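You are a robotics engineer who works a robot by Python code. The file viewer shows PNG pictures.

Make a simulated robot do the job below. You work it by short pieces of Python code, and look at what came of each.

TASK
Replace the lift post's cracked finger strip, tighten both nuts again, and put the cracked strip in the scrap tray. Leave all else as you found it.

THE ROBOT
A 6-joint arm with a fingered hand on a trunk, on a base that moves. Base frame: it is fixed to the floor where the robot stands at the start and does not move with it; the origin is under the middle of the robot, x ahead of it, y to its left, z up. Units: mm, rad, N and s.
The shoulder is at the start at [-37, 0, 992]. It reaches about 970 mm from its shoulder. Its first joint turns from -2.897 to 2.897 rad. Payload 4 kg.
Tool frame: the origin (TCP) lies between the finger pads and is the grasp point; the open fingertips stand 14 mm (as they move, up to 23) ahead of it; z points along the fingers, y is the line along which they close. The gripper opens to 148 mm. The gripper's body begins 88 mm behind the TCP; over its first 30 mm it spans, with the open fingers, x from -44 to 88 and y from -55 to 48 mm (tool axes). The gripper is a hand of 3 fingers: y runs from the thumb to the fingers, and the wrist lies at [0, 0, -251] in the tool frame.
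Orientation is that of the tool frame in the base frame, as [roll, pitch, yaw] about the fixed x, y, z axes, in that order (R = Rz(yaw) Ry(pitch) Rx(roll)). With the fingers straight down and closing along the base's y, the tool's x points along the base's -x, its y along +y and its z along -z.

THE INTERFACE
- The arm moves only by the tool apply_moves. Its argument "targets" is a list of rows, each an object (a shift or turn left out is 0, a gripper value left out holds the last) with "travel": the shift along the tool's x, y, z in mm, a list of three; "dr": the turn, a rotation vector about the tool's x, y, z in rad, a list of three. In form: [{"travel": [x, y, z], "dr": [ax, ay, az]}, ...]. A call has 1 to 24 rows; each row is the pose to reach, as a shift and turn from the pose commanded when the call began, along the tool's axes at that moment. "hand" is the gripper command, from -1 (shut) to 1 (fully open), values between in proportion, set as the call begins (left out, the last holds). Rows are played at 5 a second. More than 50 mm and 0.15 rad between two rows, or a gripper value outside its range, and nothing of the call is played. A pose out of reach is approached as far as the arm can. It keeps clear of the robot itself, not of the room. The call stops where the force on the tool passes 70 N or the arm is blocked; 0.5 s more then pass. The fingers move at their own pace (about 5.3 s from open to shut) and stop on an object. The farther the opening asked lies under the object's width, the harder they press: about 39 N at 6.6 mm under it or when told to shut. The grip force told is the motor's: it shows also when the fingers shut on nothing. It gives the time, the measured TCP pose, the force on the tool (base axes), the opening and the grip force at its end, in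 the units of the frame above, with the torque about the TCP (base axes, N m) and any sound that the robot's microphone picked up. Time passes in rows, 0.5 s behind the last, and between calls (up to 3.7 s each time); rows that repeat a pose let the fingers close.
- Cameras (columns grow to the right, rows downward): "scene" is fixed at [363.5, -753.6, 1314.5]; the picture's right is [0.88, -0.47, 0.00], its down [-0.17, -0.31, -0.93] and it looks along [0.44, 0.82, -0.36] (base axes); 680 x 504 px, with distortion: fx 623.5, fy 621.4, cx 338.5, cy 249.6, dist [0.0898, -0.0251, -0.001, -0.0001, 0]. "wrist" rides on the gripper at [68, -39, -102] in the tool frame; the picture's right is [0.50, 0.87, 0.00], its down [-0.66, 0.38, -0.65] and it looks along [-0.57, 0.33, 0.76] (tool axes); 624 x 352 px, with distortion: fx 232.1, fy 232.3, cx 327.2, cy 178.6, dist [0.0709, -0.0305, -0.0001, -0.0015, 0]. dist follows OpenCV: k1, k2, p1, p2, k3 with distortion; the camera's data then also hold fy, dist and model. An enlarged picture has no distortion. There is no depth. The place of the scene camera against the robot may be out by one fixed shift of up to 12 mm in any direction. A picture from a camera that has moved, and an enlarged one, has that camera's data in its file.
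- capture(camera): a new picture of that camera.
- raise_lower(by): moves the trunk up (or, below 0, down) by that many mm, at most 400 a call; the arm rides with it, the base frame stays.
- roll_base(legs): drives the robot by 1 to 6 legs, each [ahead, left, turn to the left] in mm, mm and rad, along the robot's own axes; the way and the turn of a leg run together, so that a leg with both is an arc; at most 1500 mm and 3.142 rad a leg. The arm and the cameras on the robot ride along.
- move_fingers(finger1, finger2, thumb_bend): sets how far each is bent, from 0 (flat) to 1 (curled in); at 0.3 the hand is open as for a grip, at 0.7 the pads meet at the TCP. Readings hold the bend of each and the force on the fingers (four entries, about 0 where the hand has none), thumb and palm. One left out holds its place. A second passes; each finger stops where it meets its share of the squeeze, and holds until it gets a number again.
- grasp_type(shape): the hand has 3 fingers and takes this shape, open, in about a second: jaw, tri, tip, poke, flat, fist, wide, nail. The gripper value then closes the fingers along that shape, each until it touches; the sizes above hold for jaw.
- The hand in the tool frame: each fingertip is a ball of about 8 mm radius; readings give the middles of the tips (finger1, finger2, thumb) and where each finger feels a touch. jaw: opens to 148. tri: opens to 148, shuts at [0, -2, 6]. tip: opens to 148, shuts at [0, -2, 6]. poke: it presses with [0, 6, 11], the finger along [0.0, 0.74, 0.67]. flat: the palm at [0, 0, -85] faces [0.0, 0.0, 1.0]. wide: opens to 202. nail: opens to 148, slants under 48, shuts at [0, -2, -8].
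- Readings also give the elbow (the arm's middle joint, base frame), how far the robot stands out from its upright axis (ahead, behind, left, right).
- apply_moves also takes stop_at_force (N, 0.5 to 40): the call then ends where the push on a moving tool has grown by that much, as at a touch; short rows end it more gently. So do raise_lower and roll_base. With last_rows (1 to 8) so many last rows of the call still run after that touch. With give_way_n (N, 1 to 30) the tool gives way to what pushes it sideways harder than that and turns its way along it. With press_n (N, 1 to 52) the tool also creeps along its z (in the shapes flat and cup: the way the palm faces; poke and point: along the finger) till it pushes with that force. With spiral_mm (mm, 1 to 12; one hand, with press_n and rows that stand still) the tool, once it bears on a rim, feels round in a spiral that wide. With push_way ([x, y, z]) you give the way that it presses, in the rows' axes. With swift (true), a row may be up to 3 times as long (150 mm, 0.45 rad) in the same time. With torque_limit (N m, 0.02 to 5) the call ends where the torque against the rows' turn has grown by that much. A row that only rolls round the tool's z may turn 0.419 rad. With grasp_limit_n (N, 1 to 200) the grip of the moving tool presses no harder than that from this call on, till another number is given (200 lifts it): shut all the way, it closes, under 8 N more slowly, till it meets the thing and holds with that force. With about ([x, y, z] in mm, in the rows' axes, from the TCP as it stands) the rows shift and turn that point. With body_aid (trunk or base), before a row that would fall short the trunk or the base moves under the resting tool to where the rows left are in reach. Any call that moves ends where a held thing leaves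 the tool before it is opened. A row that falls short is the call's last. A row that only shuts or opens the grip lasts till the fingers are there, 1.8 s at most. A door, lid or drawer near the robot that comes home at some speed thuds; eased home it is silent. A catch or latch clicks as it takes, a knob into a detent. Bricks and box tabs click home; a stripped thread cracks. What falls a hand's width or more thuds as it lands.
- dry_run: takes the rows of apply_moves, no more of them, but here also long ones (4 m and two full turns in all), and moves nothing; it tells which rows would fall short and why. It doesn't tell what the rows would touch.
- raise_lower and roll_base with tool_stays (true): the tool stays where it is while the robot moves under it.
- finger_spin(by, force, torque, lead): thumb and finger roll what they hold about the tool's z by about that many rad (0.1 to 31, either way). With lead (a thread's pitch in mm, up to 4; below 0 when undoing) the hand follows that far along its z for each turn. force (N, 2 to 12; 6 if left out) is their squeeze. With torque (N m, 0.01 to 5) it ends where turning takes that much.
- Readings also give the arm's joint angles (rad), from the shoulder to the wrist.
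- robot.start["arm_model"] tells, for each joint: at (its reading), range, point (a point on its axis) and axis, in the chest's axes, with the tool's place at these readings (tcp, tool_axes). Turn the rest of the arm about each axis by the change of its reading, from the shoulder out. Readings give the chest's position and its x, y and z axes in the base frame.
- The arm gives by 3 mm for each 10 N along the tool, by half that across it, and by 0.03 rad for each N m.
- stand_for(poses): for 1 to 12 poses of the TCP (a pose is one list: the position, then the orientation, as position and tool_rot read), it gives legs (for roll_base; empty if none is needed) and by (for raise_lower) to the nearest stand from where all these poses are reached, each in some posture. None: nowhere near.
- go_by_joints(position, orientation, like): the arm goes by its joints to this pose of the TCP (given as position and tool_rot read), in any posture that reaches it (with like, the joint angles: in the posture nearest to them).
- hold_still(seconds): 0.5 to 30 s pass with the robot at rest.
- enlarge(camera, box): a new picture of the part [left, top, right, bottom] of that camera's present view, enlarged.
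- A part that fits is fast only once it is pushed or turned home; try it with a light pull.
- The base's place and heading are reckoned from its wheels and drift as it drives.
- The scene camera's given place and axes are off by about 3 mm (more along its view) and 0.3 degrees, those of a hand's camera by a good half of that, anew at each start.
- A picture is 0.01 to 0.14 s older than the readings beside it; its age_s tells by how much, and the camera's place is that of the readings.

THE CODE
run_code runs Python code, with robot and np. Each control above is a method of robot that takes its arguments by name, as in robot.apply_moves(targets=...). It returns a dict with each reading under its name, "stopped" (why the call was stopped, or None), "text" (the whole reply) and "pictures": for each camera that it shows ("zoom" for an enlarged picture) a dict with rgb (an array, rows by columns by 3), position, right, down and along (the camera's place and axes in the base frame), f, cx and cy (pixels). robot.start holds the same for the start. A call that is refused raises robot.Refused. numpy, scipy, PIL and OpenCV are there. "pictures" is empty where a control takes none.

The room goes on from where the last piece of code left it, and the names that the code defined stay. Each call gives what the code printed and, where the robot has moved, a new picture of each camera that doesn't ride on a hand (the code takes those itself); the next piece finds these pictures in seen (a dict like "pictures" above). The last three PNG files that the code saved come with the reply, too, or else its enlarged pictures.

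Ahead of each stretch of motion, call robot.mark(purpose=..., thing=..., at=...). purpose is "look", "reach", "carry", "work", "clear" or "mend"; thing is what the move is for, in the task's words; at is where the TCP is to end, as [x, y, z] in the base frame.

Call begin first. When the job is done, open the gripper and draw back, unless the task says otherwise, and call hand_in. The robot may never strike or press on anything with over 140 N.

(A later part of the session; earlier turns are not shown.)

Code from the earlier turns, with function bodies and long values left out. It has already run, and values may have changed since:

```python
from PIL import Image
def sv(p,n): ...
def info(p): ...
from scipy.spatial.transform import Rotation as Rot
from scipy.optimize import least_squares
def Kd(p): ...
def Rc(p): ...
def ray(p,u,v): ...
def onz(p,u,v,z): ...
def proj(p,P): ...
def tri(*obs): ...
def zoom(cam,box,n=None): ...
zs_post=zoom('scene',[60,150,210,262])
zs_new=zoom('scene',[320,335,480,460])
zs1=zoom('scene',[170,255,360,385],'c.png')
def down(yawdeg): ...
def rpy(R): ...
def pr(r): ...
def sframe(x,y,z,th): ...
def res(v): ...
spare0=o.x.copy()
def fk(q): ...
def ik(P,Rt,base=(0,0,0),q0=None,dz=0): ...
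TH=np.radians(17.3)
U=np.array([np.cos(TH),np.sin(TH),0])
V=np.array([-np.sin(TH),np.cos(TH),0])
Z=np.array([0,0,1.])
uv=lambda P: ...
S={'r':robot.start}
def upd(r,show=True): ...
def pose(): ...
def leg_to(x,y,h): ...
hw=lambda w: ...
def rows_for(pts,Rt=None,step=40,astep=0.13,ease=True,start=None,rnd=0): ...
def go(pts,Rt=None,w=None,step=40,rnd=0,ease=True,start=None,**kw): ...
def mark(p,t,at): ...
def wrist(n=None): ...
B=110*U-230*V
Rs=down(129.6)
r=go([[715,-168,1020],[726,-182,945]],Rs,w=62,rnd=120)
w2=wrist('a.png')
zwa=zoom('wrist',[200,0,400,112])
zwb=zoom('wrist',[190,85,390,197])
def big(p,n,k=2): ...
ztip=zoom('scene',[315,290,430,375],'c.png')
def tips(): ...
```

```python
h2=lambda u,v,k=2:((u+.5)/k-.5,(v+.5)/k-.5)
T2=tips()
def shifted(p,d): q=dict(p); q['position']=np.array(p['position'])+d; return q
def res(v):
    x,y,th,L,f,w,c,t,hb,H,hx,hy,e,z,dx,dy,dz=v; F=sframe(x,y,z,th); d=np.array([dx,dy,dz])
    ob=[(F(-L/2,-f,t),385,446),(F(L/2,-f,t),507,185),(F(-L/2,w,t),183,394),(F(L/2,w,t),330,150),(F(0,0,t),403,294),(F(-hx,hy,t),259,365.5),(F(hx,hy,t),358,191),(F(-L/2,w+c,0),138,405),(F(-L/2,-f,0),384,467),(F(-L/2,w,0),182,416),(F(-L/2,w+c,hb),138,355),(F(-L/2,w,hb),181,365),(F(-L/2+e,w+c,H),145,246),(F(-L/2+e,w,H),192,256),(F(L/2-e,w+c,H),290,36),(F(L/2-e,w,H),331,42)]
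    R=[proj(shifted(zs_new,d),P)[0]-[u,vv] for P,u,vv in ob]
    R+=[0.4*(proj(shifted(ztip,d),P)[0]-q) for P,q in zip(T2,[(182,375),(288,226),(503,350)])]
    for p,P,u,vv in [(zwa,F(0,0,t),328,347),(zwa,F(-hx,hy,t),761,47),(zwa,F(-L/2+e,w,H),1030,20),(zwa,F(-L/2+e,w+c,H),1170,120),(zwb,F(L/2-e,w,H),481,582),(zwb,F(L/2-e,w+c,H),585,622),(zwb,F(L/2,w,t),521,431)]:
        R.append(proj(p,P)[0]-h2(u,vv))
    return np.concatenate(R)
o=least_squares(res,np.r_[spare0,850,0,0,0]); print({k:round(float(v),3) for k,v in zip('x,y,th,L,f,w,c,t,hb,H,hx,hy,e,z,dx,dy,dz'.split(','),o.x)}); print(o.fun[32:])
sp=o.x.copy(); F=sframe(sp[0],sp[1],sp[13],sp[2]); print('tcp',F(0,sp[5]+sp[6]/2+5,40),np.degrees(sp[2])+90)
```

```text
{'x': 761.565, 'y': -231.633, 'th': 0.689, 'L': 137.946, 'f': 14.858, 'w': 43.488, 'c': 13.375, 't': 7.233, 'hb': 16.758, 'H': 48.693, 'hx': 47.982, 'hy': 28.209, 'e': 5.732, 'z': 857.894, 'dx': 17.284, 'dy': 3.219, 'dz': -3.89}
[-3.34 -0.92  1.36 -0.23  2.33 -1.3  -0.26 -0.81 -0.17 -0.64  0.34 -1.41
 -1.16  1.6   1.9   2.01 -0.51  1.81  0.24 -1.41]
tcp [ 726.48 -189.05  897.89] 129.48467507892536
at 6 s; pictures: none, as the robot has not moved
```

```python
mark('reach','spare finger strip',[726.5,-189,893])
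r=go([[726.5,-189,925],[726.5,-189,893]],Rs,step=22,rnd=15)
zg=zoom('wrist',[150,0,470,180]); big(zg,'a.png')
still=lambda n:[{'travel':[0,0,0],'dr':[0,0,0]}]*n
r=upd(robot.apply_moves(targets=still(1),hand=-1,grasp_limit_n=20)); print(r['text'])
w3=wrist('b.png')
z3=zoom('scene',[310,320,480,460],'c.png')
```

```text
t 7.4 stop None pos [727.3, -188.0, 894.6] rot [-3.137, -0.001, -2.449] F [-0.5, 0.7, -1.1] T [-0.01, -0.01, -0.01] w 61.7 g 0.1 ff [0.1, 0.0, 0.0, 0.1, 0.1, 0.0] tips [[34.3, 19.8, 5.9], [-33.8, 19.8, 6.4], [-0.1, -38.6, 5.2]] q [0.3, 0.471, 0.0, 1.365, 0.063, 1.114, -2.295] base [175.6, -180.6, 0.29]
   extra {"joints allow a turn about the tool's z of": [5.236, -0.698]}
t 10.1 stop None pos [727.4, -188.1, 893.5] rot [-3.135, -0.001, -2.447] F [0.5, 0.0, -1.0] T [-0.03, 0.0, 0.03] w 15.4 g 14.2 ff [13.6, 0.0, 0.0, 0.0, 13.2, 0.1] tips [[5.5, 6.1, 4.5], [-5.4, 5.0, 3.1], [-0.2, -19.2, 4.6]] q [0.3, 0.471, 0.0, 1.367, 0.061, 1.11, -2.295] base [175.6, -180.6, 0.29]
   extra {'mean force': [-0.31, 0.21, 0.29], 'touch': [[2.0, 2.3, 4.5], None, [0.0, -13.5, 5.7]], "joints allow a turn about the tool's z of": [5.236, -0.698]}
time_s: 10.1
position: [727.4, -188.1, 893.5]
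tool_rot: [-3.135, -0.001, -2.447]
contact_force: [0.5, 0.0, -1.0]
mean force: [-0.31, 0.21, 0.29]
torque: [-0.03, 0.0, 0.03]
gripper_width: 15.4
grasp_force: 14.2
shape: jaw
bend: [0.7, 0.71, 0.63]
finger forces: [13.6, 0.0, 0.0, 0.0, 13.2, 0.1]
fingertips: [[5.5, 6.1, 4.5], [-5.4, 5.0, 3.1], [-0.2, -19.2, 4.6]]
touch: [[2.0, 2.3, 4.5], -, [0.0, -13.5, 5.7]]
joint angles: [0.3, 0.471, 0.0, 1.367, 0.061, 1.11, -2.295]
elbow: [399.6, -178.0, 1264.4]
joints allow a turn about the tool's z of: [5.236, -0.698]
trunk travel left (down, up): [-141.0, 176.0]
robot x, y, heading: [175.6, -180.6, 0.29]
stands out: [579.0, 316.0, 330.0, 260.0]
chest position: [110.6, -202.7, 997.6]
chest axes: [[0.9389, 0.2806, -0.1994], [-0.2863, 0.9581, 0.0], [0.1911, 0.0571, 0.9799]]
at 10 s; pictures: scene, a.png, b.png, c.png
```

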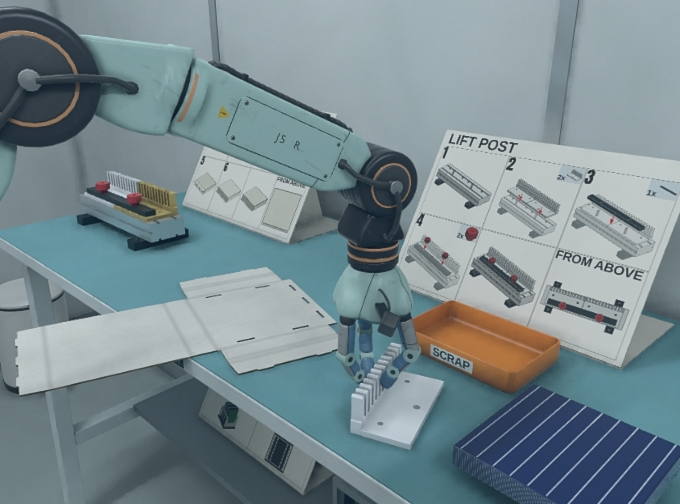

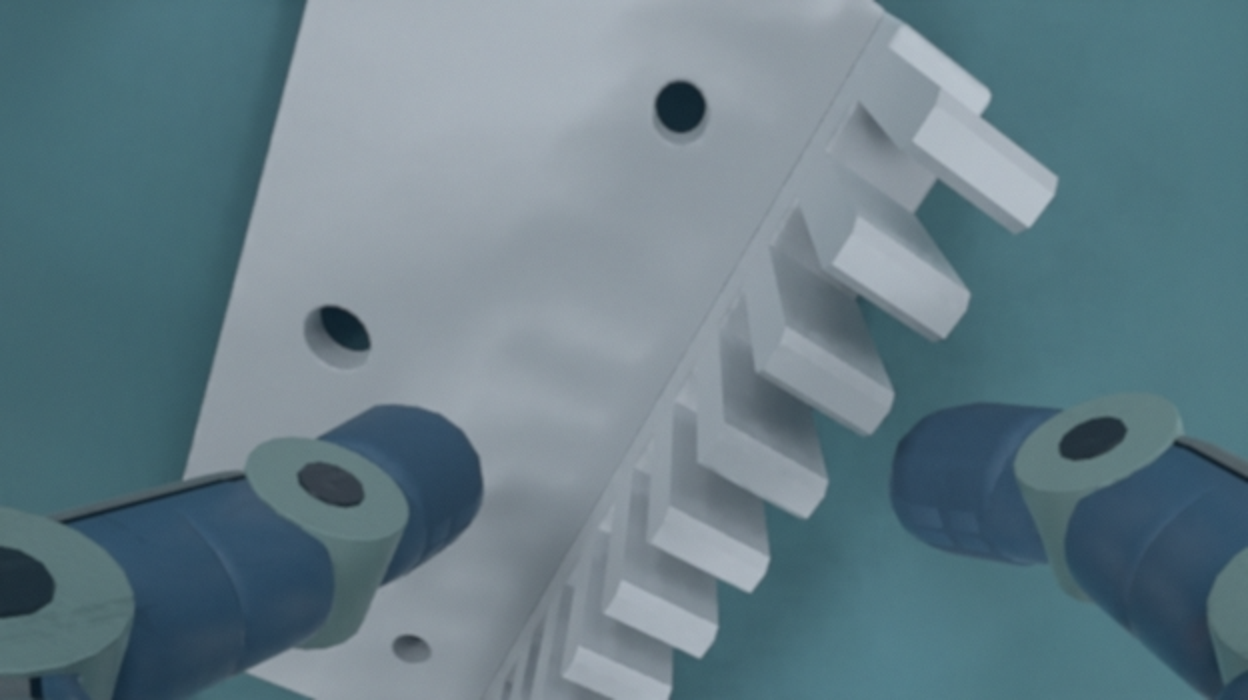

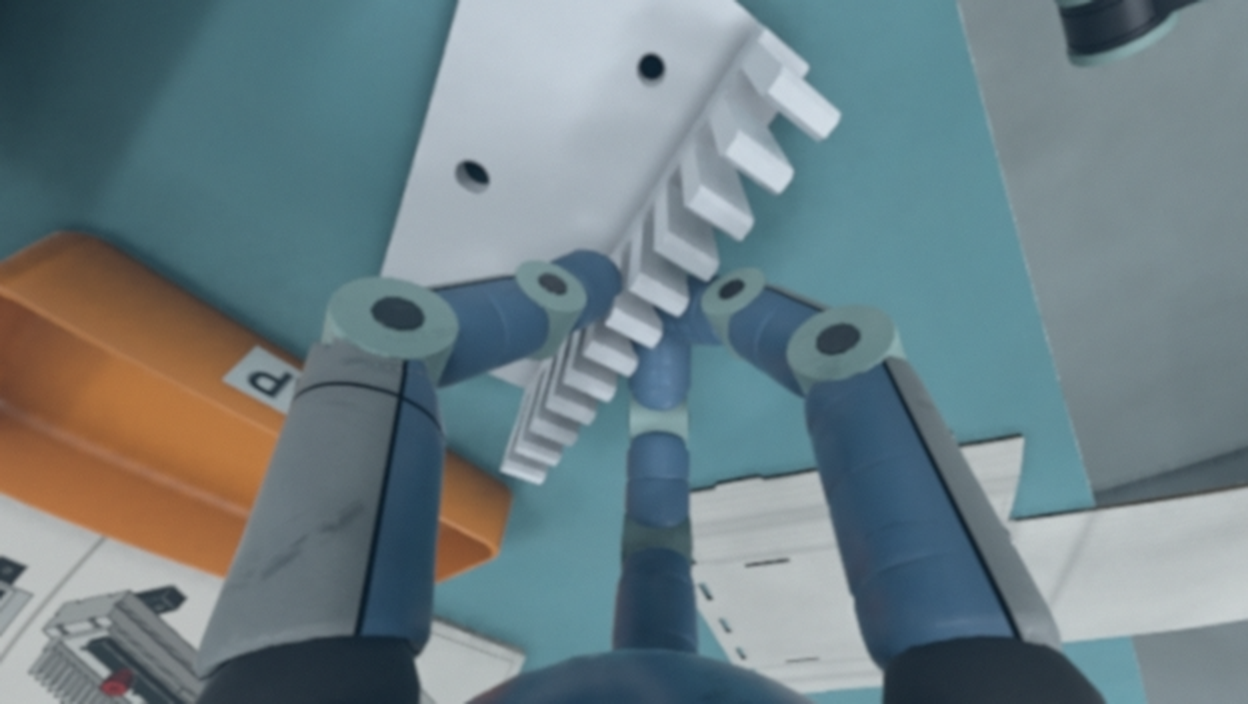

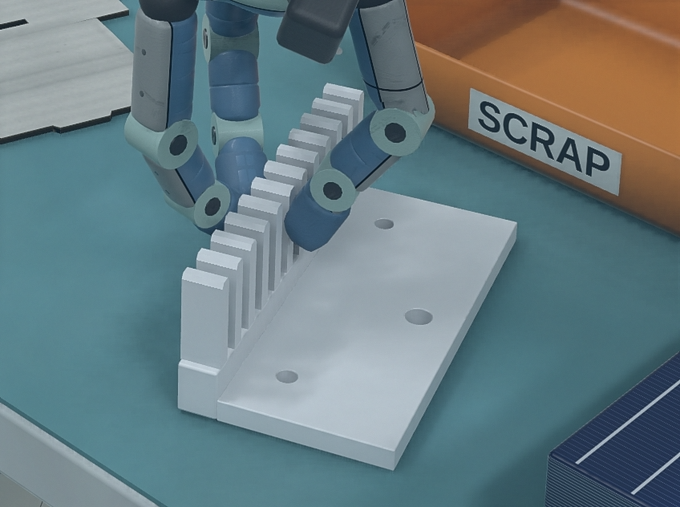

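```python
zg1=zoom('wrist',[150,0,470,180])
mark('carry','spare finger strip',[700,-185,1010])
r=go([[727.4,-188,960],[700,-185,1010]],Rs,step=30,rnd=40,grasp_limit_n=25); print(r['touch'])
w4=wrist('a.png')
zg2=zoom('wrist',[150,0,470,180]); big(zg2,'b.png')
z4=zoom('scene',[270,220,450,390],'c.png')
```

```text
t 11.8 stop None pos [699.5, -186.2, 1010.7] rot [-3.14, 0.008, -2.457] F [1.0, 0.5, -1.7] T [0.02, 0.05, -0.02] w 15.6 g 24.9 ff [25.3, 0.1, 0.0, 0.0, 23.2, 0.0] tips [[4.3, 5.0, 5.4], [-4.8, 3.9, 1.8], [-0.2, -19.2, 4.6]] q [0.314, 0.307, 0.0, 1.299, 0.07, 1.339, -2.288] base [175.6, -180.6, 0.29]
   extra {'touch': [[3.1, 1.7, 5.2], None, [0.9, -14.9, 4.9]], "joints allow a turn about the tool's z of": [5.236, -0.698]}
[[3.1, 1.7, 5.2], None, [0.9, -14.9, 4.9]]
at 12 s; pictures: scene, a.png, b.png, c.png
```

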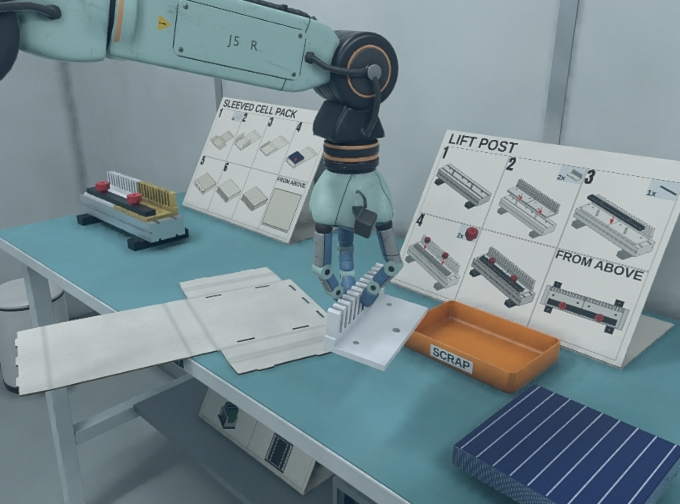

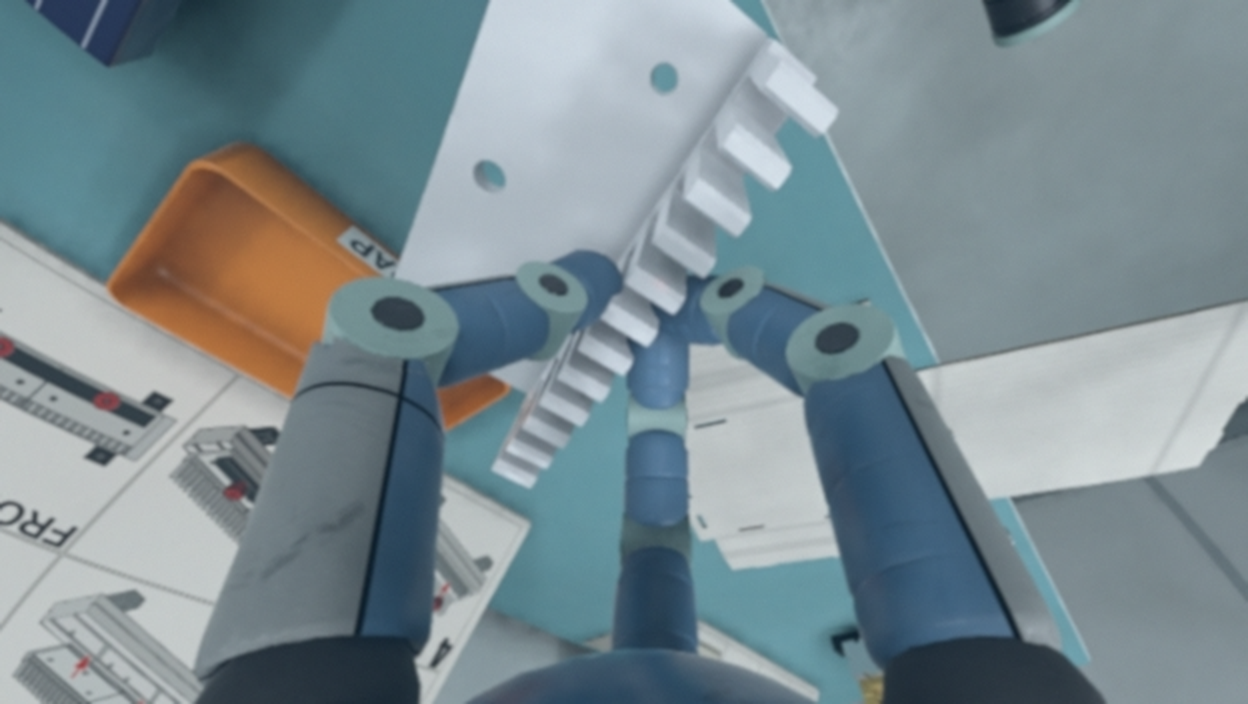

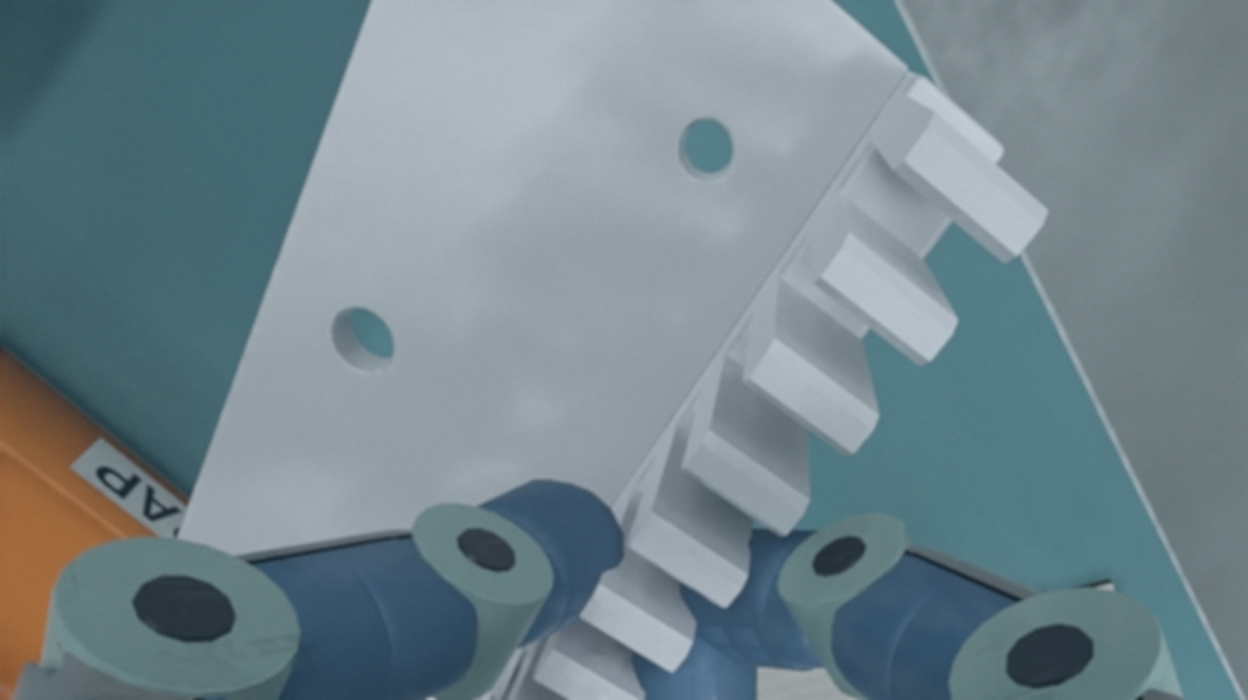

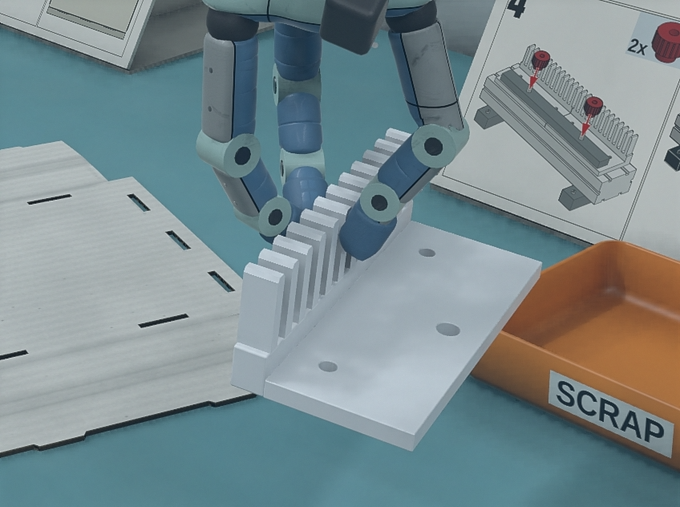

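```python
names='L,f,w,c,t,hb,H,hx,hy,e'.split(',')
def SP(m):
    L,f,w,c,t,hb,H,hx,hy,e=m
    return {k:np.array(v,float) for k,v in dict(A=(-L/2,-f,t),B=(L/2,-f,t),C=(-L/2,w,t),D=(L/2,w,t),hole=(0,0,t),h1=(-hx,hy,t),h2=(hx,hy,t),bl=(-L/2,w+c,0),Ab=(-L/2,-f,0),Bb=(L/2,-f,0),br=(L/2,w+c,0),Cb=(-L/2,w,0),bo=(-L/2,w+c,hb),bi=(-L/2,w,hb),t1o=(-L/2+e,w+c,H),t1i=(-L/2+e,w,H),t12o=(L/2-e,w+c,H),t12i=(L/2-e,w,H)).items()}
def P6(v): 
    R=Rot.from_euler('xyz',v[3:6]).as_matrix(); return lambda q: np.array(v[:3])+R@q
obs0s=dict(A=(385,446),B=(507,185),C=(183,394),D=(330,150),hole=(403,294),h1=(259,365.5),h2=(358,191),bl=(138,405),Ab=(384,467),Cb=(182,416),bo=(138,355),bi=(181,365),t1o=(145,246),t1i=(192,256),t12o=(290,36),t12i=(331,42))
obs0w=[(zwa,'hole',328,347),(zwa,'h1',761,47),(zwa,'t1i',1036,14),(zwa,'t1o',1170,120),(zwb,'t12i',481,582),(zwb,'t12o',585,622),(zwb,'D',521,431),(zg,'hole',337,337),(zg,'h1',680,112),(zg,'h2',411,649),(zg,'C',887,14),(zg,'t1i',930,115),(zg,'t1o',1040,205)]
obs2w=[(zg2,'hole',363,339),(zg2,'h1',706,149),(zg2,'C',908,69),(zg2,'t1i',919,137),(zg2,'t1o',1030,237),(w4,'t12i',494,466),(w4,'t12o',531,485)]
obs2s=dict(A=(414,434),B=(541,262),C=(266,383),hole=(448,329),h1=(328,366),h2=(427,253),Ab=(413,451),bl=(231,385))
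T4=tips()
def res(v):
    M=SP(v[:10]); F0=P6([v[10],v[11],v[12],0,0,v[13]]); d=v[14:17]; F2=P6(v[17:23])
    R=[proj(shifted(zs_new,d),F0(M[k]))[0]-q for k,q in obs0s.items()]
    R+=[0.3*(proj(shifted(ztip,d),P)[0]-q) for P,q in zip(T2,[(182,375),(288,226),(503,350)])]
    R+=[proj(p,F0(M[k]))[0]-h2(a,b) for p,k,a,b in obs0w]
    R+=[proj(p,F2(M[k]))[0]-h2(a,b) for p,k,a,b in obs2w]
    R+=[proj(shifted(z4,d),F2(M[k]))[0]-q for k,q in obs2s.items()]
    return np.concatenate(R)
o=least_squares(res,np.r_[sp[3:13],sp[0],sp[1],sp[13],sp[2],sp[14:17],735,-230,975,0,0,0.69])
print({k:round(float(x),2) for k,x in zip(names,o.x)},o.x[10:17],o.x[17:20],np.degrees(o.x[20:23])); print(np.std(o.fun),np.abs(o.fun).max())
SM=o.x[:10].copy(); M=SP(SM); F2=P6(o.x[17:23]); print([F2(M[k]) for k in('Ab','Bb','bl','br')])
p,R=pose(); Rh=R.T@Rot.from_euler('xyz',o.x[20:23]).as_matrix(); ph=R.T@(o.x[17:20]-p); print(ph,Rh); dS=o.x[14:17].copy()
```

```text
{'L': 141.82, 'f': 14.66, 'w': 45.07, 'c': 13.81, 't': 7.41, 'hb': 17.21, 'H': 49.9, 'hx': 49.66, 'hy': 29.09, 'e': 5.19} [ 764.3  -231.31  851.38    0.69    8.9   -11.27    2.6 ] [ 735.15 -226.1   963.29] [ 7.5  -2.25 35.97]
2.212962712227816 6.340785927167303
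[array([ 686.39, -279.43,  958.59]), array([ 801.09, -196.2 ,  964.16]), array([ 643.27, -220.64,  968.18]), array([ 757.96, -137.42,  973.75])]
[ -2.   -53.37  47.51] [[-1.   -0.05  0.04]
 [-0.06  0.99 -0.13]
 [-0.03 -0.13 -0.99]]
at 12 s; pictures: none, as the robot has not moved
```

```python
for p in (w2,w3,w4): print(p['position'])
P,e=tri((w2,*h2(1038,44)),(w3,*h2(1068,58)),(w4,*h2(996,40))); print(P,uv(P),e)
zz=zoom('wrist',[400,0,624,126]); big(zz,'a.png')
print(o.fun.reshape(-1,2))
```

```text
[ 699.5 -254.9 1045.3]
[ 700.4 -259.9  995.8]
[ 670.5 -258.7 1111.1]
[275.25   7.41 328.05] [265.   -74.78 328.05] [1.9, 1.2, 1.0]
[[-1.26 -0.49]
 [-1.22  0.58]
 [-0.61  0.22]
 [ 0.34 -1.85]
 [-0.35  0.3 ]
 [ 0.26 -0.5 ]
 [-0.08 -0.32]
 [-0.67 -0.88]
 [-1.35  0.39]
 [ 0.05 -0.34]
 [-0.27 -0.64]
 [ 1.83  0.66]
 [ 0.15  1.81]
 [-1.25  2.49]
 [-0.28 -0.39]
 [-1.05  1.59]
 [-1.88 -4.91]
 [ 0.82 -3.1 ]
 [-0.02 -4.96]
 [-3.52 -2.09]
 [-4.34 -3.2 ]
 [-6.34 -3.48]
 [-4.74 -3.58]
 [-0.15  0.8 ]
 [-2.69  0.48]
 [-0.8  -3.22]
 [ 4.37  2.62]
 [ 3.64  2.57]
 [ 4.94  1.45]
 [ 2.82  1.04]
 [ 2.54  5.69]
 [ 5.67  4.03]
 [ 0.6   1.23]
 [ 0.33  0.39]
 [ 0.85 -0.58]
 [ 0.06  1.36]
 [ 1.55 -0.79]
 [ 1.16  1.9 ]
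 [ 1.94  1.3 ]
 [ 1.73  1.69]
 [ 1.82  1.25]
 [ 0.37 -2.68]
 [ 1.44  1.35]
 [ 1.55  0.88]
 [ 0.88  0.05]
 [-0.03  1.49]
 [ 0.37 -0.52]]
at 12 s; pictures: a.png
```

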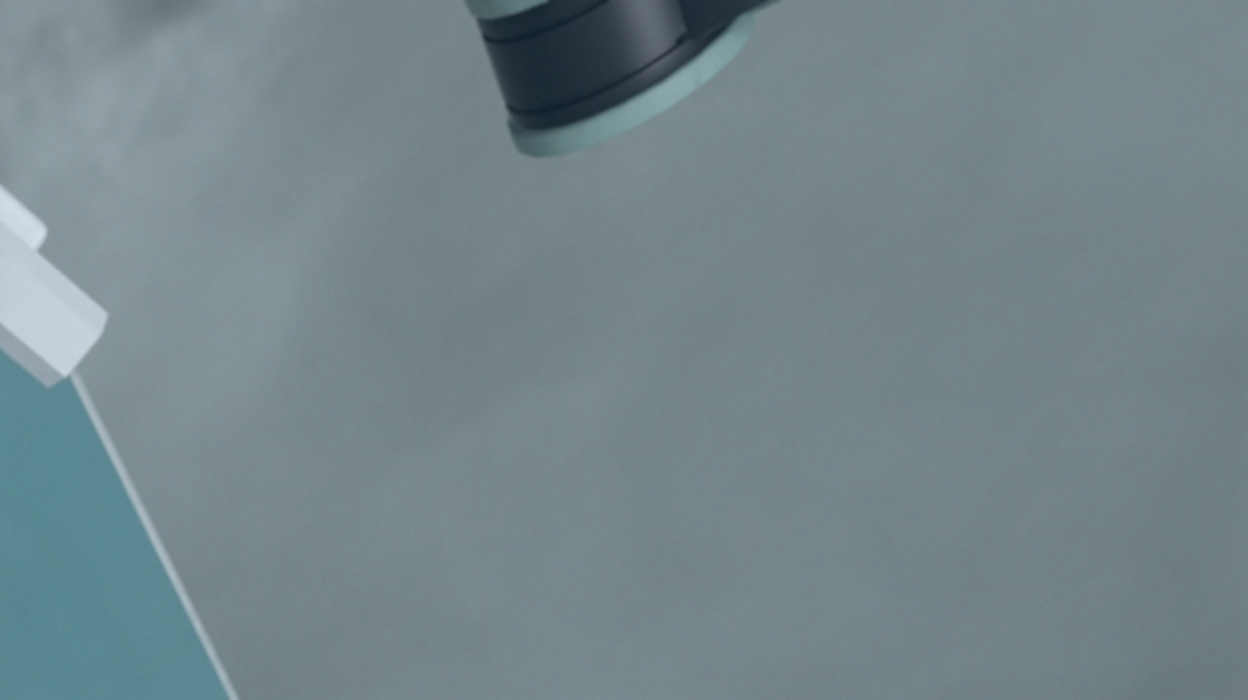

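```python
W=lambda u,v,z: u*U+v*V+z*Z
mark('carry','spare finger strip',W(775,205,892))
B=W(205,385,0)
r=upd(robot.roll_base(legs=[leg_to(B[0],B[1],TH)])); print(B,uv(pose()[0]))
w5=wrist('a.png')
z5=zoom('scene',[60,100,280,270],'b.png')
```

```text
t 17.7 stop None pos [599.7, 440.6, 1011.5] rot [3.139, 0.008, -2.443] F [-0.1, -0.8, -2.4] T [0.01, 0.06, 0.04] w 15.5 g 25.0 ff [25.3, 21.3, 0.1, 0.0, 27.2, 0.1] tips [[6.9, 4.3, 5.2], [-3.8, 4.1, 0.9], [-0.2, -19.2, 4.6]] q [0.314, 0.307, 0.0, 1.299, 0.07, 1.339, -2.288] base [74.5, 432.0, 0.306]
   extra {'touch': [[3.0, 0.9, 5.4], [-0.9, 1.0, 2.5], [0.1, -14.1, 4.6]]}
[ 81.24 428.54   0.  ] [ 703.59  242.33 1011.5 ]
at 18 s; pictures: scene, a.png, b.png
```

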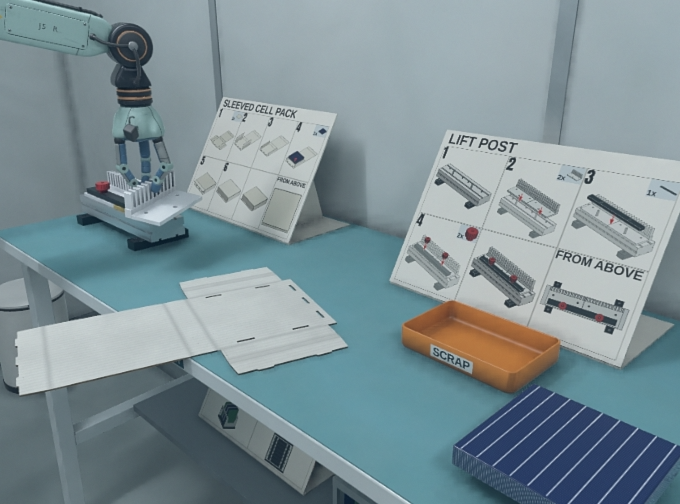

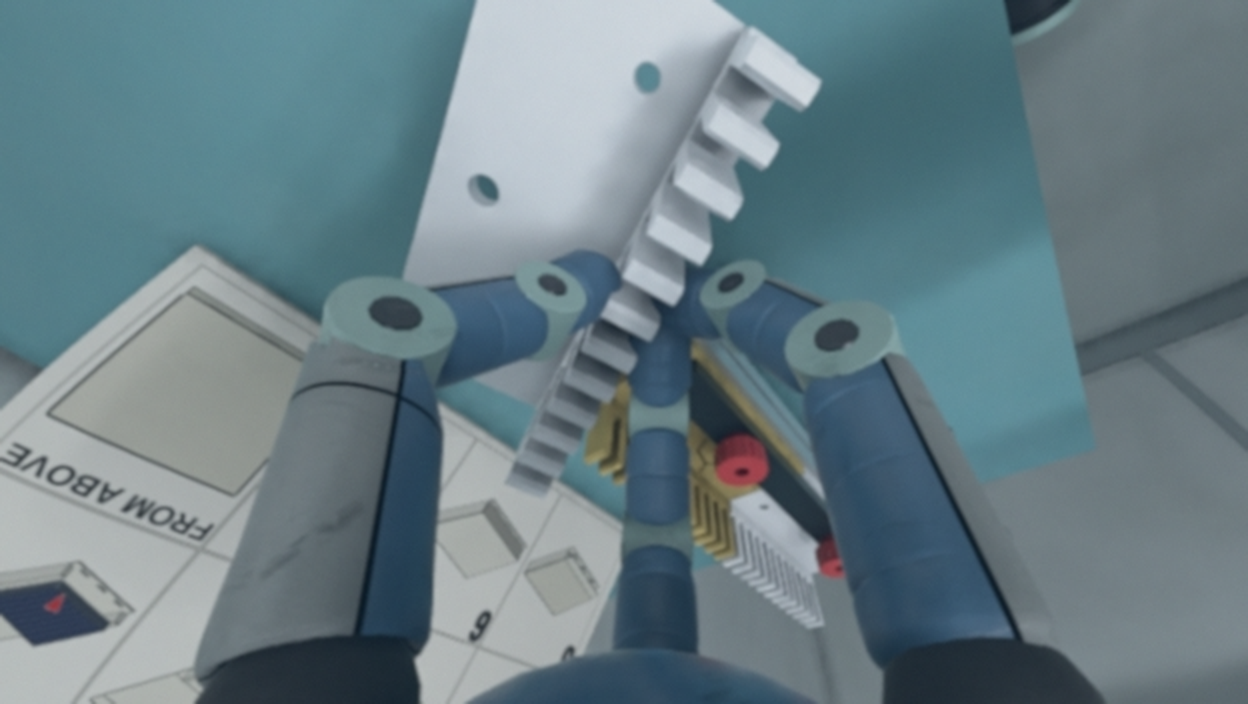

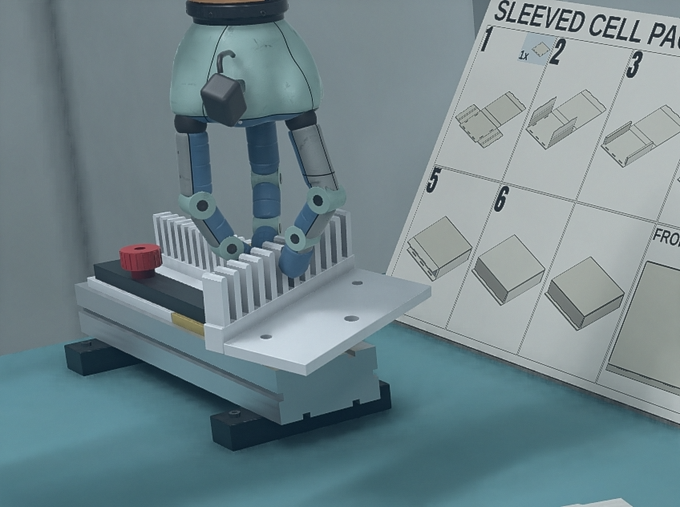

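```python
def fit_strip(obs,x0=None,verbose=True):
    p,R=pose()
    if x0 is None:
        x0=np.r_[p+R@np.array([0,-55,45]),Rot.from_matrix(R@np.diag([-1,1,-1.])).as_euler('xyz')]
    def res(v):
        F=P6(v); return np.concatenate([proj(pp,F(M[k]))[0]-h2(a,b,s) for pp,k,a,b,s in obs])
    o=least_squares(res,x0); Rw=Rot.from_euler('xyz',o.x[3:]).as_matrix()
    if verbose: print('strip',o.x[:3],np.degrees(o.x[3:]),'rms',o.fun.std().round(2),'in hand',R.T@(o.x[:3]-p))
    return o.x[:3],Rw,R.T@(o.x[:3]-p),R.T@Rw
ob=[(w5,k,a,b,2) for k,(a,b) in dict(hole=(484,189),h1=(648,77),C=(746,27),t1i=(743,44),t1o=(813,97),t12i=(508,483),t12o=(546,494),D=(533,404)).items()]
ps,Rw,ph,Rh=fit_strip(ob)
for k,q in dict(hole=(351,318),h1=(266,337),h2=(357,283),A=(307,364),B=(431,283)).items(): print(k,proj(shifted(z5,dS),ps+Rw@M[k])[0]-q)
print('nut1',uv(onz(w5,*h2(742,471),953)),uv(tri((w5,*h2(742,471)),(shifted(zs_post,dS),333,204))[0]))
print('table corner',uv(onz(w5,*h2(1096,449),852)),'sign',uv(onz(w5,*h2(197,245),852)))
for q in [(34,118),(344,63)]: print(uv(onz(shifted(zs1,dS),*q,855)))
for q in [(333,458),(577,393),(108,343)]: print('feet',uv(onz(shifted(zs_post,dS),*q,852)))
for q in [(400,337),(552,297)]: print('ext',uv(onz(shifted(zs_post,dS),*q,910)))
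```

```text
strip [639.74 400.67 962.03] [ 7.58 -5.02 40.74] rms 1.38 in hand [ -4.58 -56.46  49.37]
hole [ 2.66 -4.04]
h1 [ 2.23 -5.63]
h2 [ 2.28 -4.94]
A [ 0.19 -3.67]
B [ 1.92 -1.18]
nut1 [750.19 385.37 953.  ] [755.02 399.09 943.19]
table corner [554.1  666.03 852.  ] sign [954.58 124.58 852.  ]
[668.93 100.4  855.  ]
[826.54  45.34 855.  ]
feet [694.57 311.64 852.  ]
feet [822.58 308.36 852.  ]
feet [695.5  545.55 852.  ]
ext [721.44 286.89 910.  ]
ext [802.42 289.48 910.  ]
at 18 s; pictures: none, as the robot has not moved
```

```python
Rz=lambda d:Rot.from_euler('z',np.radians(d)).as_matrix()
Rt=Rz(-73)@Rh.T
Pt=W(722,195,852)-Rt@ph; print(uv(Pt))
mark('carry','spare finger strip',Pt)
rows=rows_for([W(760,195,1015),Pt+Z*25],Rt,rnd=40)
print(len(rows)); print(robot.dry_run(targets=rows)['text'])
r=upd(robot.apply_moves(targets=rows))
w6=wrist('a.png')
z6=zoom('scene',[110,170,290,305],'b.png')
```

```text
[784.45 194.61 893.79]
20
every row is in reach
fingertips at the last pose, as now bent (base frame): [[692.0, 427.0, 913.0], [696.0, 416.0, 916.0], [672.0, 414.0, 916.0]]
t 22.1 stop None pos [690.2, 419.0, 919.1] rot [-3.012, -0.077, 1.842] F [-0.2, -0.5, -1.5] T [0.06, -0.03, -0.02] w 15.5 g 24.7 ff [22.9, 24.0, 0.0, 0.0, 28.2, 0.1] tips [[6.1, 3.9, 6.5], [-3.7, 3.3, 0.5], [-0.2, -19.2, 4.6]] q [0.351, 0.836, 0.0, 0.62, 0.101, 1.644, -0.319] base [74.5, 432.2, 0.306]
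   extra {'touch': [[4.6, 1.1, 6.6], [-1.6, 0.3, 2.9], [0.3, -15.1, 5.2]], "joints allow a turn about the tool's z of": [3.316, -2.618]}
at 22 s; pictures: scene, a.png, b.png
```

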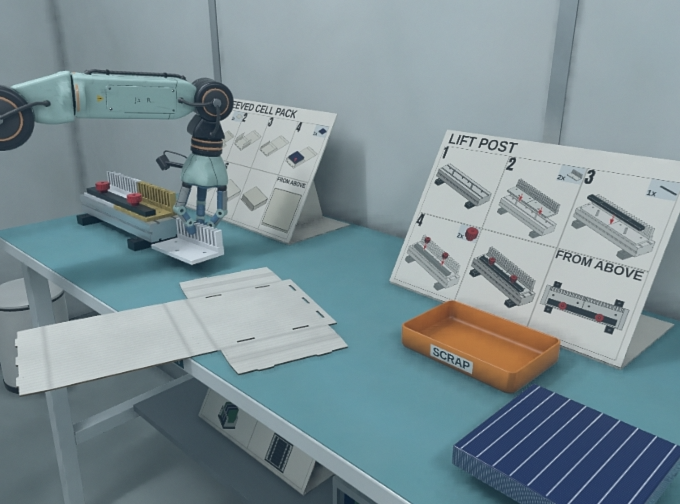

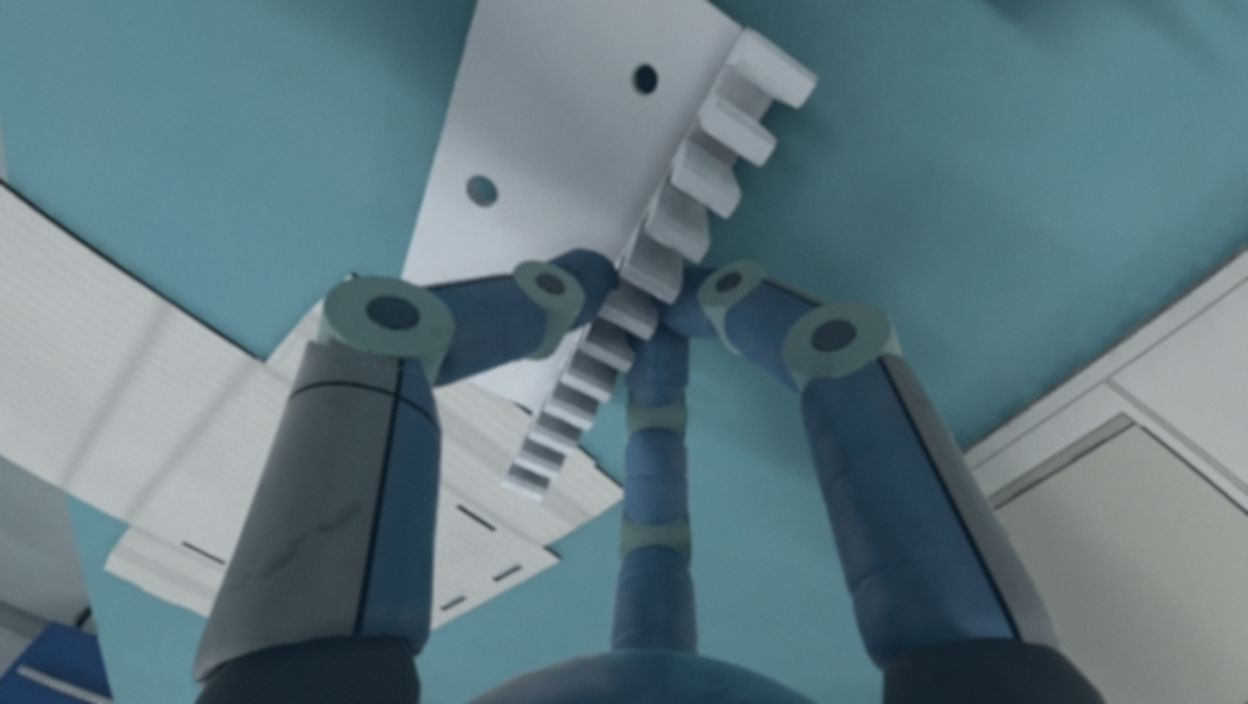

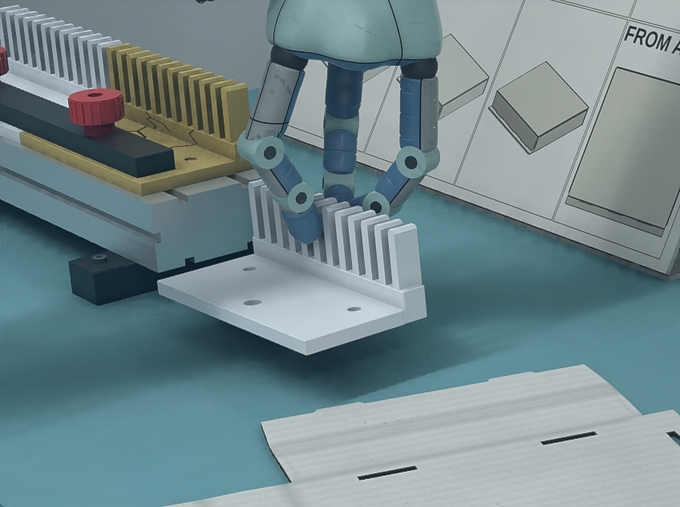

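```python
p,R=pose()
r=go([p-Z*32],step=5,ease=False,stop_at_force=3); print(r['text'][:300])
ptouch=pose()[0]
if r['stopped']:
    mark('clear','spare finger strip',ptouch+Z*60)
    r=upd(robot.apply_moves(targets=still(1),hand=hw(50)))
w7=wrist('a.png')
z7w=zoom('wrist',[150,0,470,180]); big(z7w,'b.png')
z7=zoom('scene',[135,200,255,290],'c.png')
```

```text
t 24.1 stop stopped in row 7: the force on the tool changed by as much as was asked; the commanded pose now lies on the row's line, as far along as the tool got pos [690.4, 419.2, 892.5] rot [-3.012, -0.077, 1.843] F [0.6, 0.1, -1.1] T [0.04, 0.0, 0.02] w 16.3 g 25.2 ff [22.6, 25.3, 0.0, 0.1, 29.1, 0.0] tips [[6.1, 3.9, 6.5], [-3.7, 3.3, 0.5], [0.5, -19.6, 5.0]] q [0.347, 0.84, 0.0, 0.689, 0.101, 1.571, -0.325] base [74.5, 432.2, 0.306]
   extra {'touch': [[4.1, 0.8, 5.7], [-2.1, -0.3, 1.7], [0.1, -14.2, 6.0]], "joints allow a turn about the tool's z of": [3.316, -2.618], 'stopped in row 7': "the force on the tool changed by as much as was asked; the commanded pose now lies on the row's line, as far along as the tool got"}
time_s: 24.1
position: [690.4, 419.2, 892.5]
tool_rot: [-3.012, -0.077, 1.843]
contact_force: [0.6, 0.1, -1.1]
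torque: [0.04, 0.0, 0.02]
gripper_width: 16.3
grasp_force: 25.2
shape: jaw
bend: [0.7, 0.73, 0.63]
finger forces: [22.6, 25.3, 0.0, 0.1, 29.1, 0.0]
fingertips: [[6.1, 3.9, 6.5], [-3.7, 3.3,
t 25.5 stop None pos [690.3, 419.0, 890.0] rot [-3.012, -0.077, 1.843] F [0.2, 0.4, -0.7] T [0.0, 0.02, 0.0] w 50.4 g 0.2 ff [0.0, 0.0, 0.0, 0.1, 0.0, 0.0] tips [[29.4, 16.8, 5.9], [-29.0, 17.5, 5.2], [-0.2, -32.8, 6.5]] q [0.349, 0.833, 0.0, 0.703, 0.099, 1.564, -0.326] base [74.5, 432.2, 0.306]
   extra {'mean force': [0.59, 0.08, -0.22], "joints allow a turn about the tool's z of": [3.316, -2.618]}
at 26 s; pictures: scene, a.png, b.png, c.png
```

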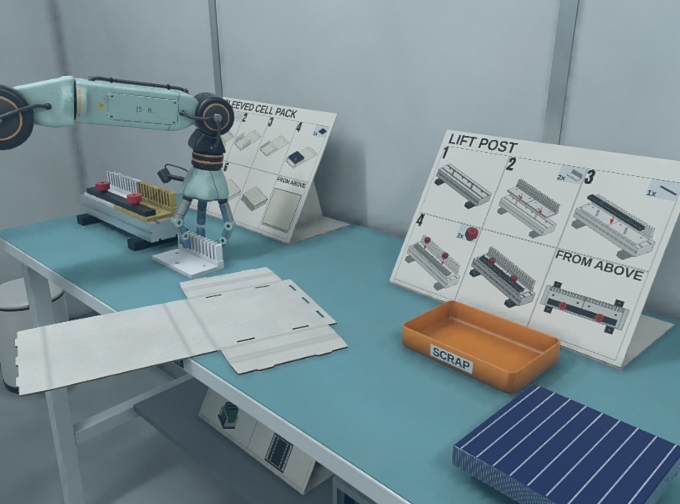

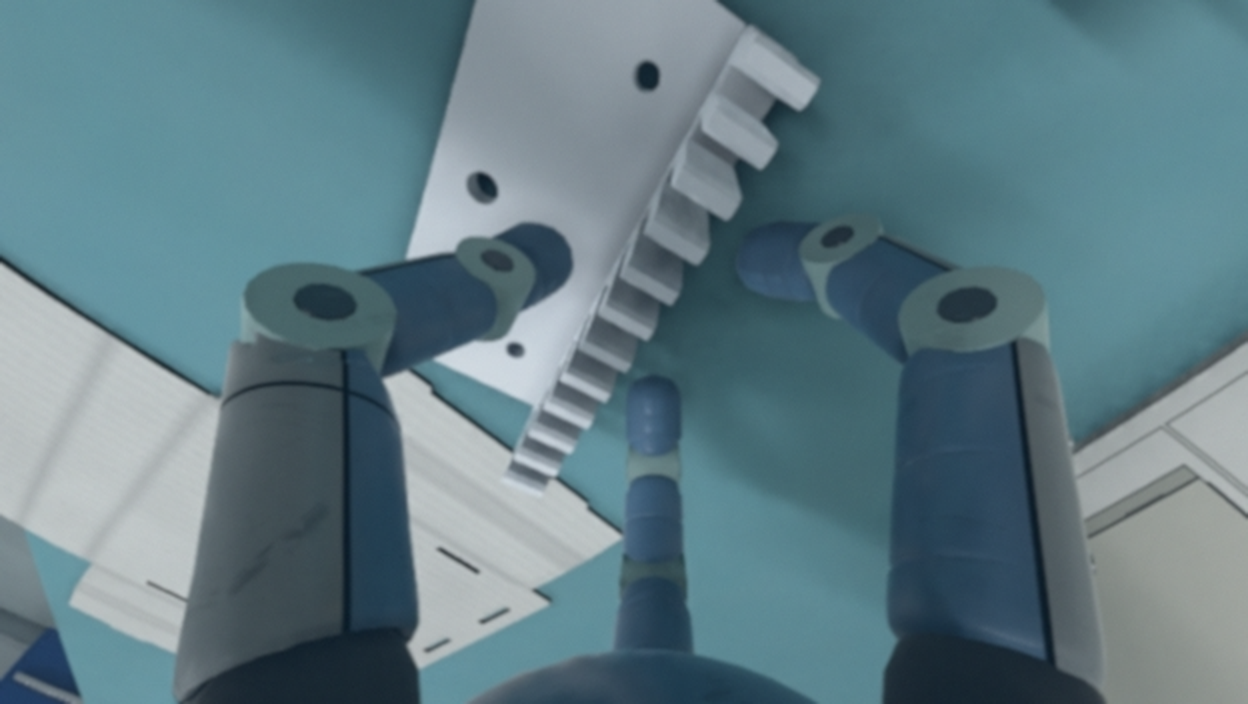

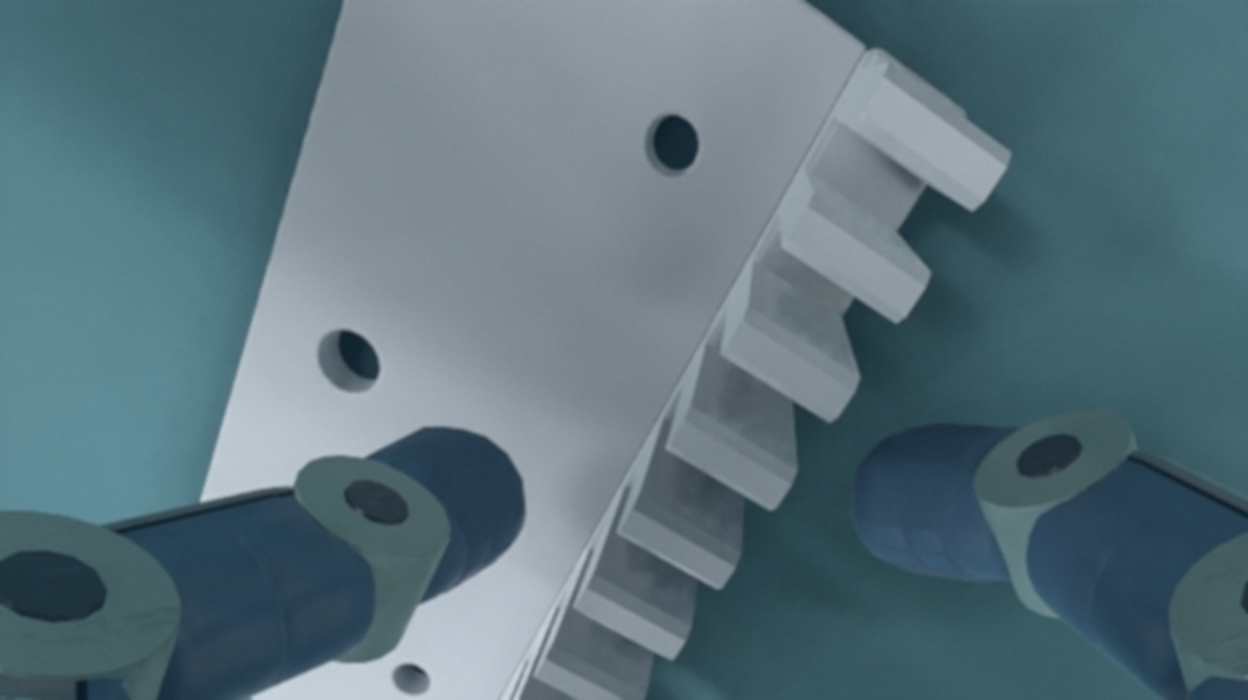

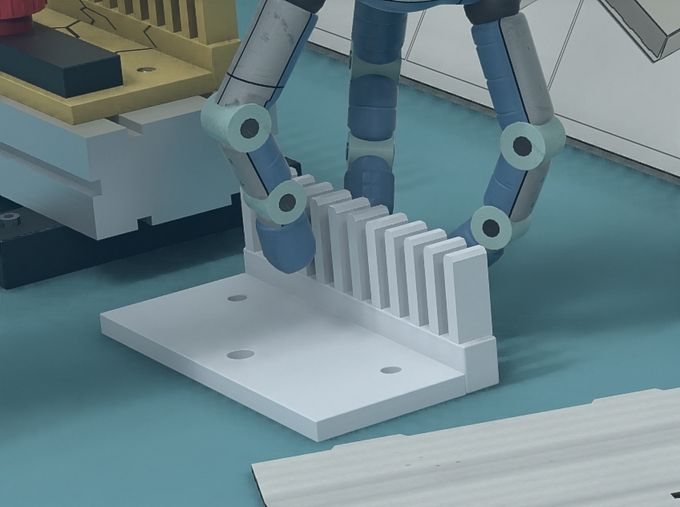

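```python
ob=[(z7w,k,a,b,2) for k,(a,b) in dict(hole=(349,361),h1=(672,145),h2=(411,679),C=(866,47),t1i=(876,88),t1o=(995,185)).items()]+[(w7,k,a,b,2) for k,(a,b) in dict(t12i=(505,479),t12o=(543,491),D=(532,405)).items()]
sp_p,sp_R,_,_=fit_strip(ob)
obs=dict(hole=(241,354),h1=(237,298),h2=(391,370),A=(100,314),B=(317,423),Bb=(317,442),br=(499,383),D=(465,374))
T7=tips()
o=least_squares(lambda d:np.concatenate([proj(shifted(z7,d),sp_p+sp_R@M[k])[0]-q for k,q in obs.items()]+[0.1*(d-dS)]),dS); print(o.x,o.fun); dS2=o.x
N1=onz(shifted(zs_post,dS2),333,204,953); print(uv(N1))
Rn=down(17)
mark('reach','near nut',W(750,386,951))
p,R=pose()
r=go([p+Z*45-U*3,W(765,250,1000),W(750,386,1000)],Rn,rnd=60)
r=upd(robot.grasp_type(shape='tip'))
w8=wrist('a.png')
z8w=zoom('wrist',[170,0,490,180]); big(z8w,'b.png')
z8=zoom('scene',[60,130,210,255],'c.png')
```

```text
strip [631.9  400.29 850.8 ] [ -0.32  -0.36 -73.76] rms 1.09 in hand [ -5.33 -55.73  46.5 ]
[12.53  4.8   3.16] [-0.23  0.22  2.69 -0.2   0.02  0.41  1.17 -1.13 -3.12 -1.42 -1.29  0.12
  1.01  1.22  0.08  0.76  0.36  1.61  0.06]
[746.73 383.66 953.  ]
t 27.8 stop None pos [600.4, 590.8, 1000.2] rot [-3.141, 0.0, 1.871] F [0.3, 0.0, 0.4] T [-0.04, -0.02, -0.04] w 50.0 g 0.0 ff [0.0, 0.0, 0.0, 0.0, 0.1, 0.0] tips [[29.4, 16.8, 5.9], [-27.5, 16.5, 5.7], [-0.2, -32.8, 6.5]] q [0.019, 0.384, 0.0, 1.187, 0.003, 1.368, -0.012] base [74.5, 432.2, 0.306]
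   extra {"joints allow a turn about the tool's z of": [2.967, -2.967]}
t 28.7 stop None pos [600.4, 590.6, 1000.4] rot [-3.14, -0.001, 1.871] F [-0.7, -0.7, -0.2] T [-0.02, 0.0, -0.01] w 140.3 g 0.1 ff [0.0, 0.0, 0.1, 0.0, 0.0, 0.0] tips [[69.7, 41.5, 6.0], [-71.0, 41.0, 7.5], [0.0, -81.3, 6.7]] q [0.019, 0.384, 0.0, 1.187, 0.005, 1.37, -0.014] base [74.5, 432.2, 0.306]
at 29 s; pictures: scene, a.png, b.png, c.png
```

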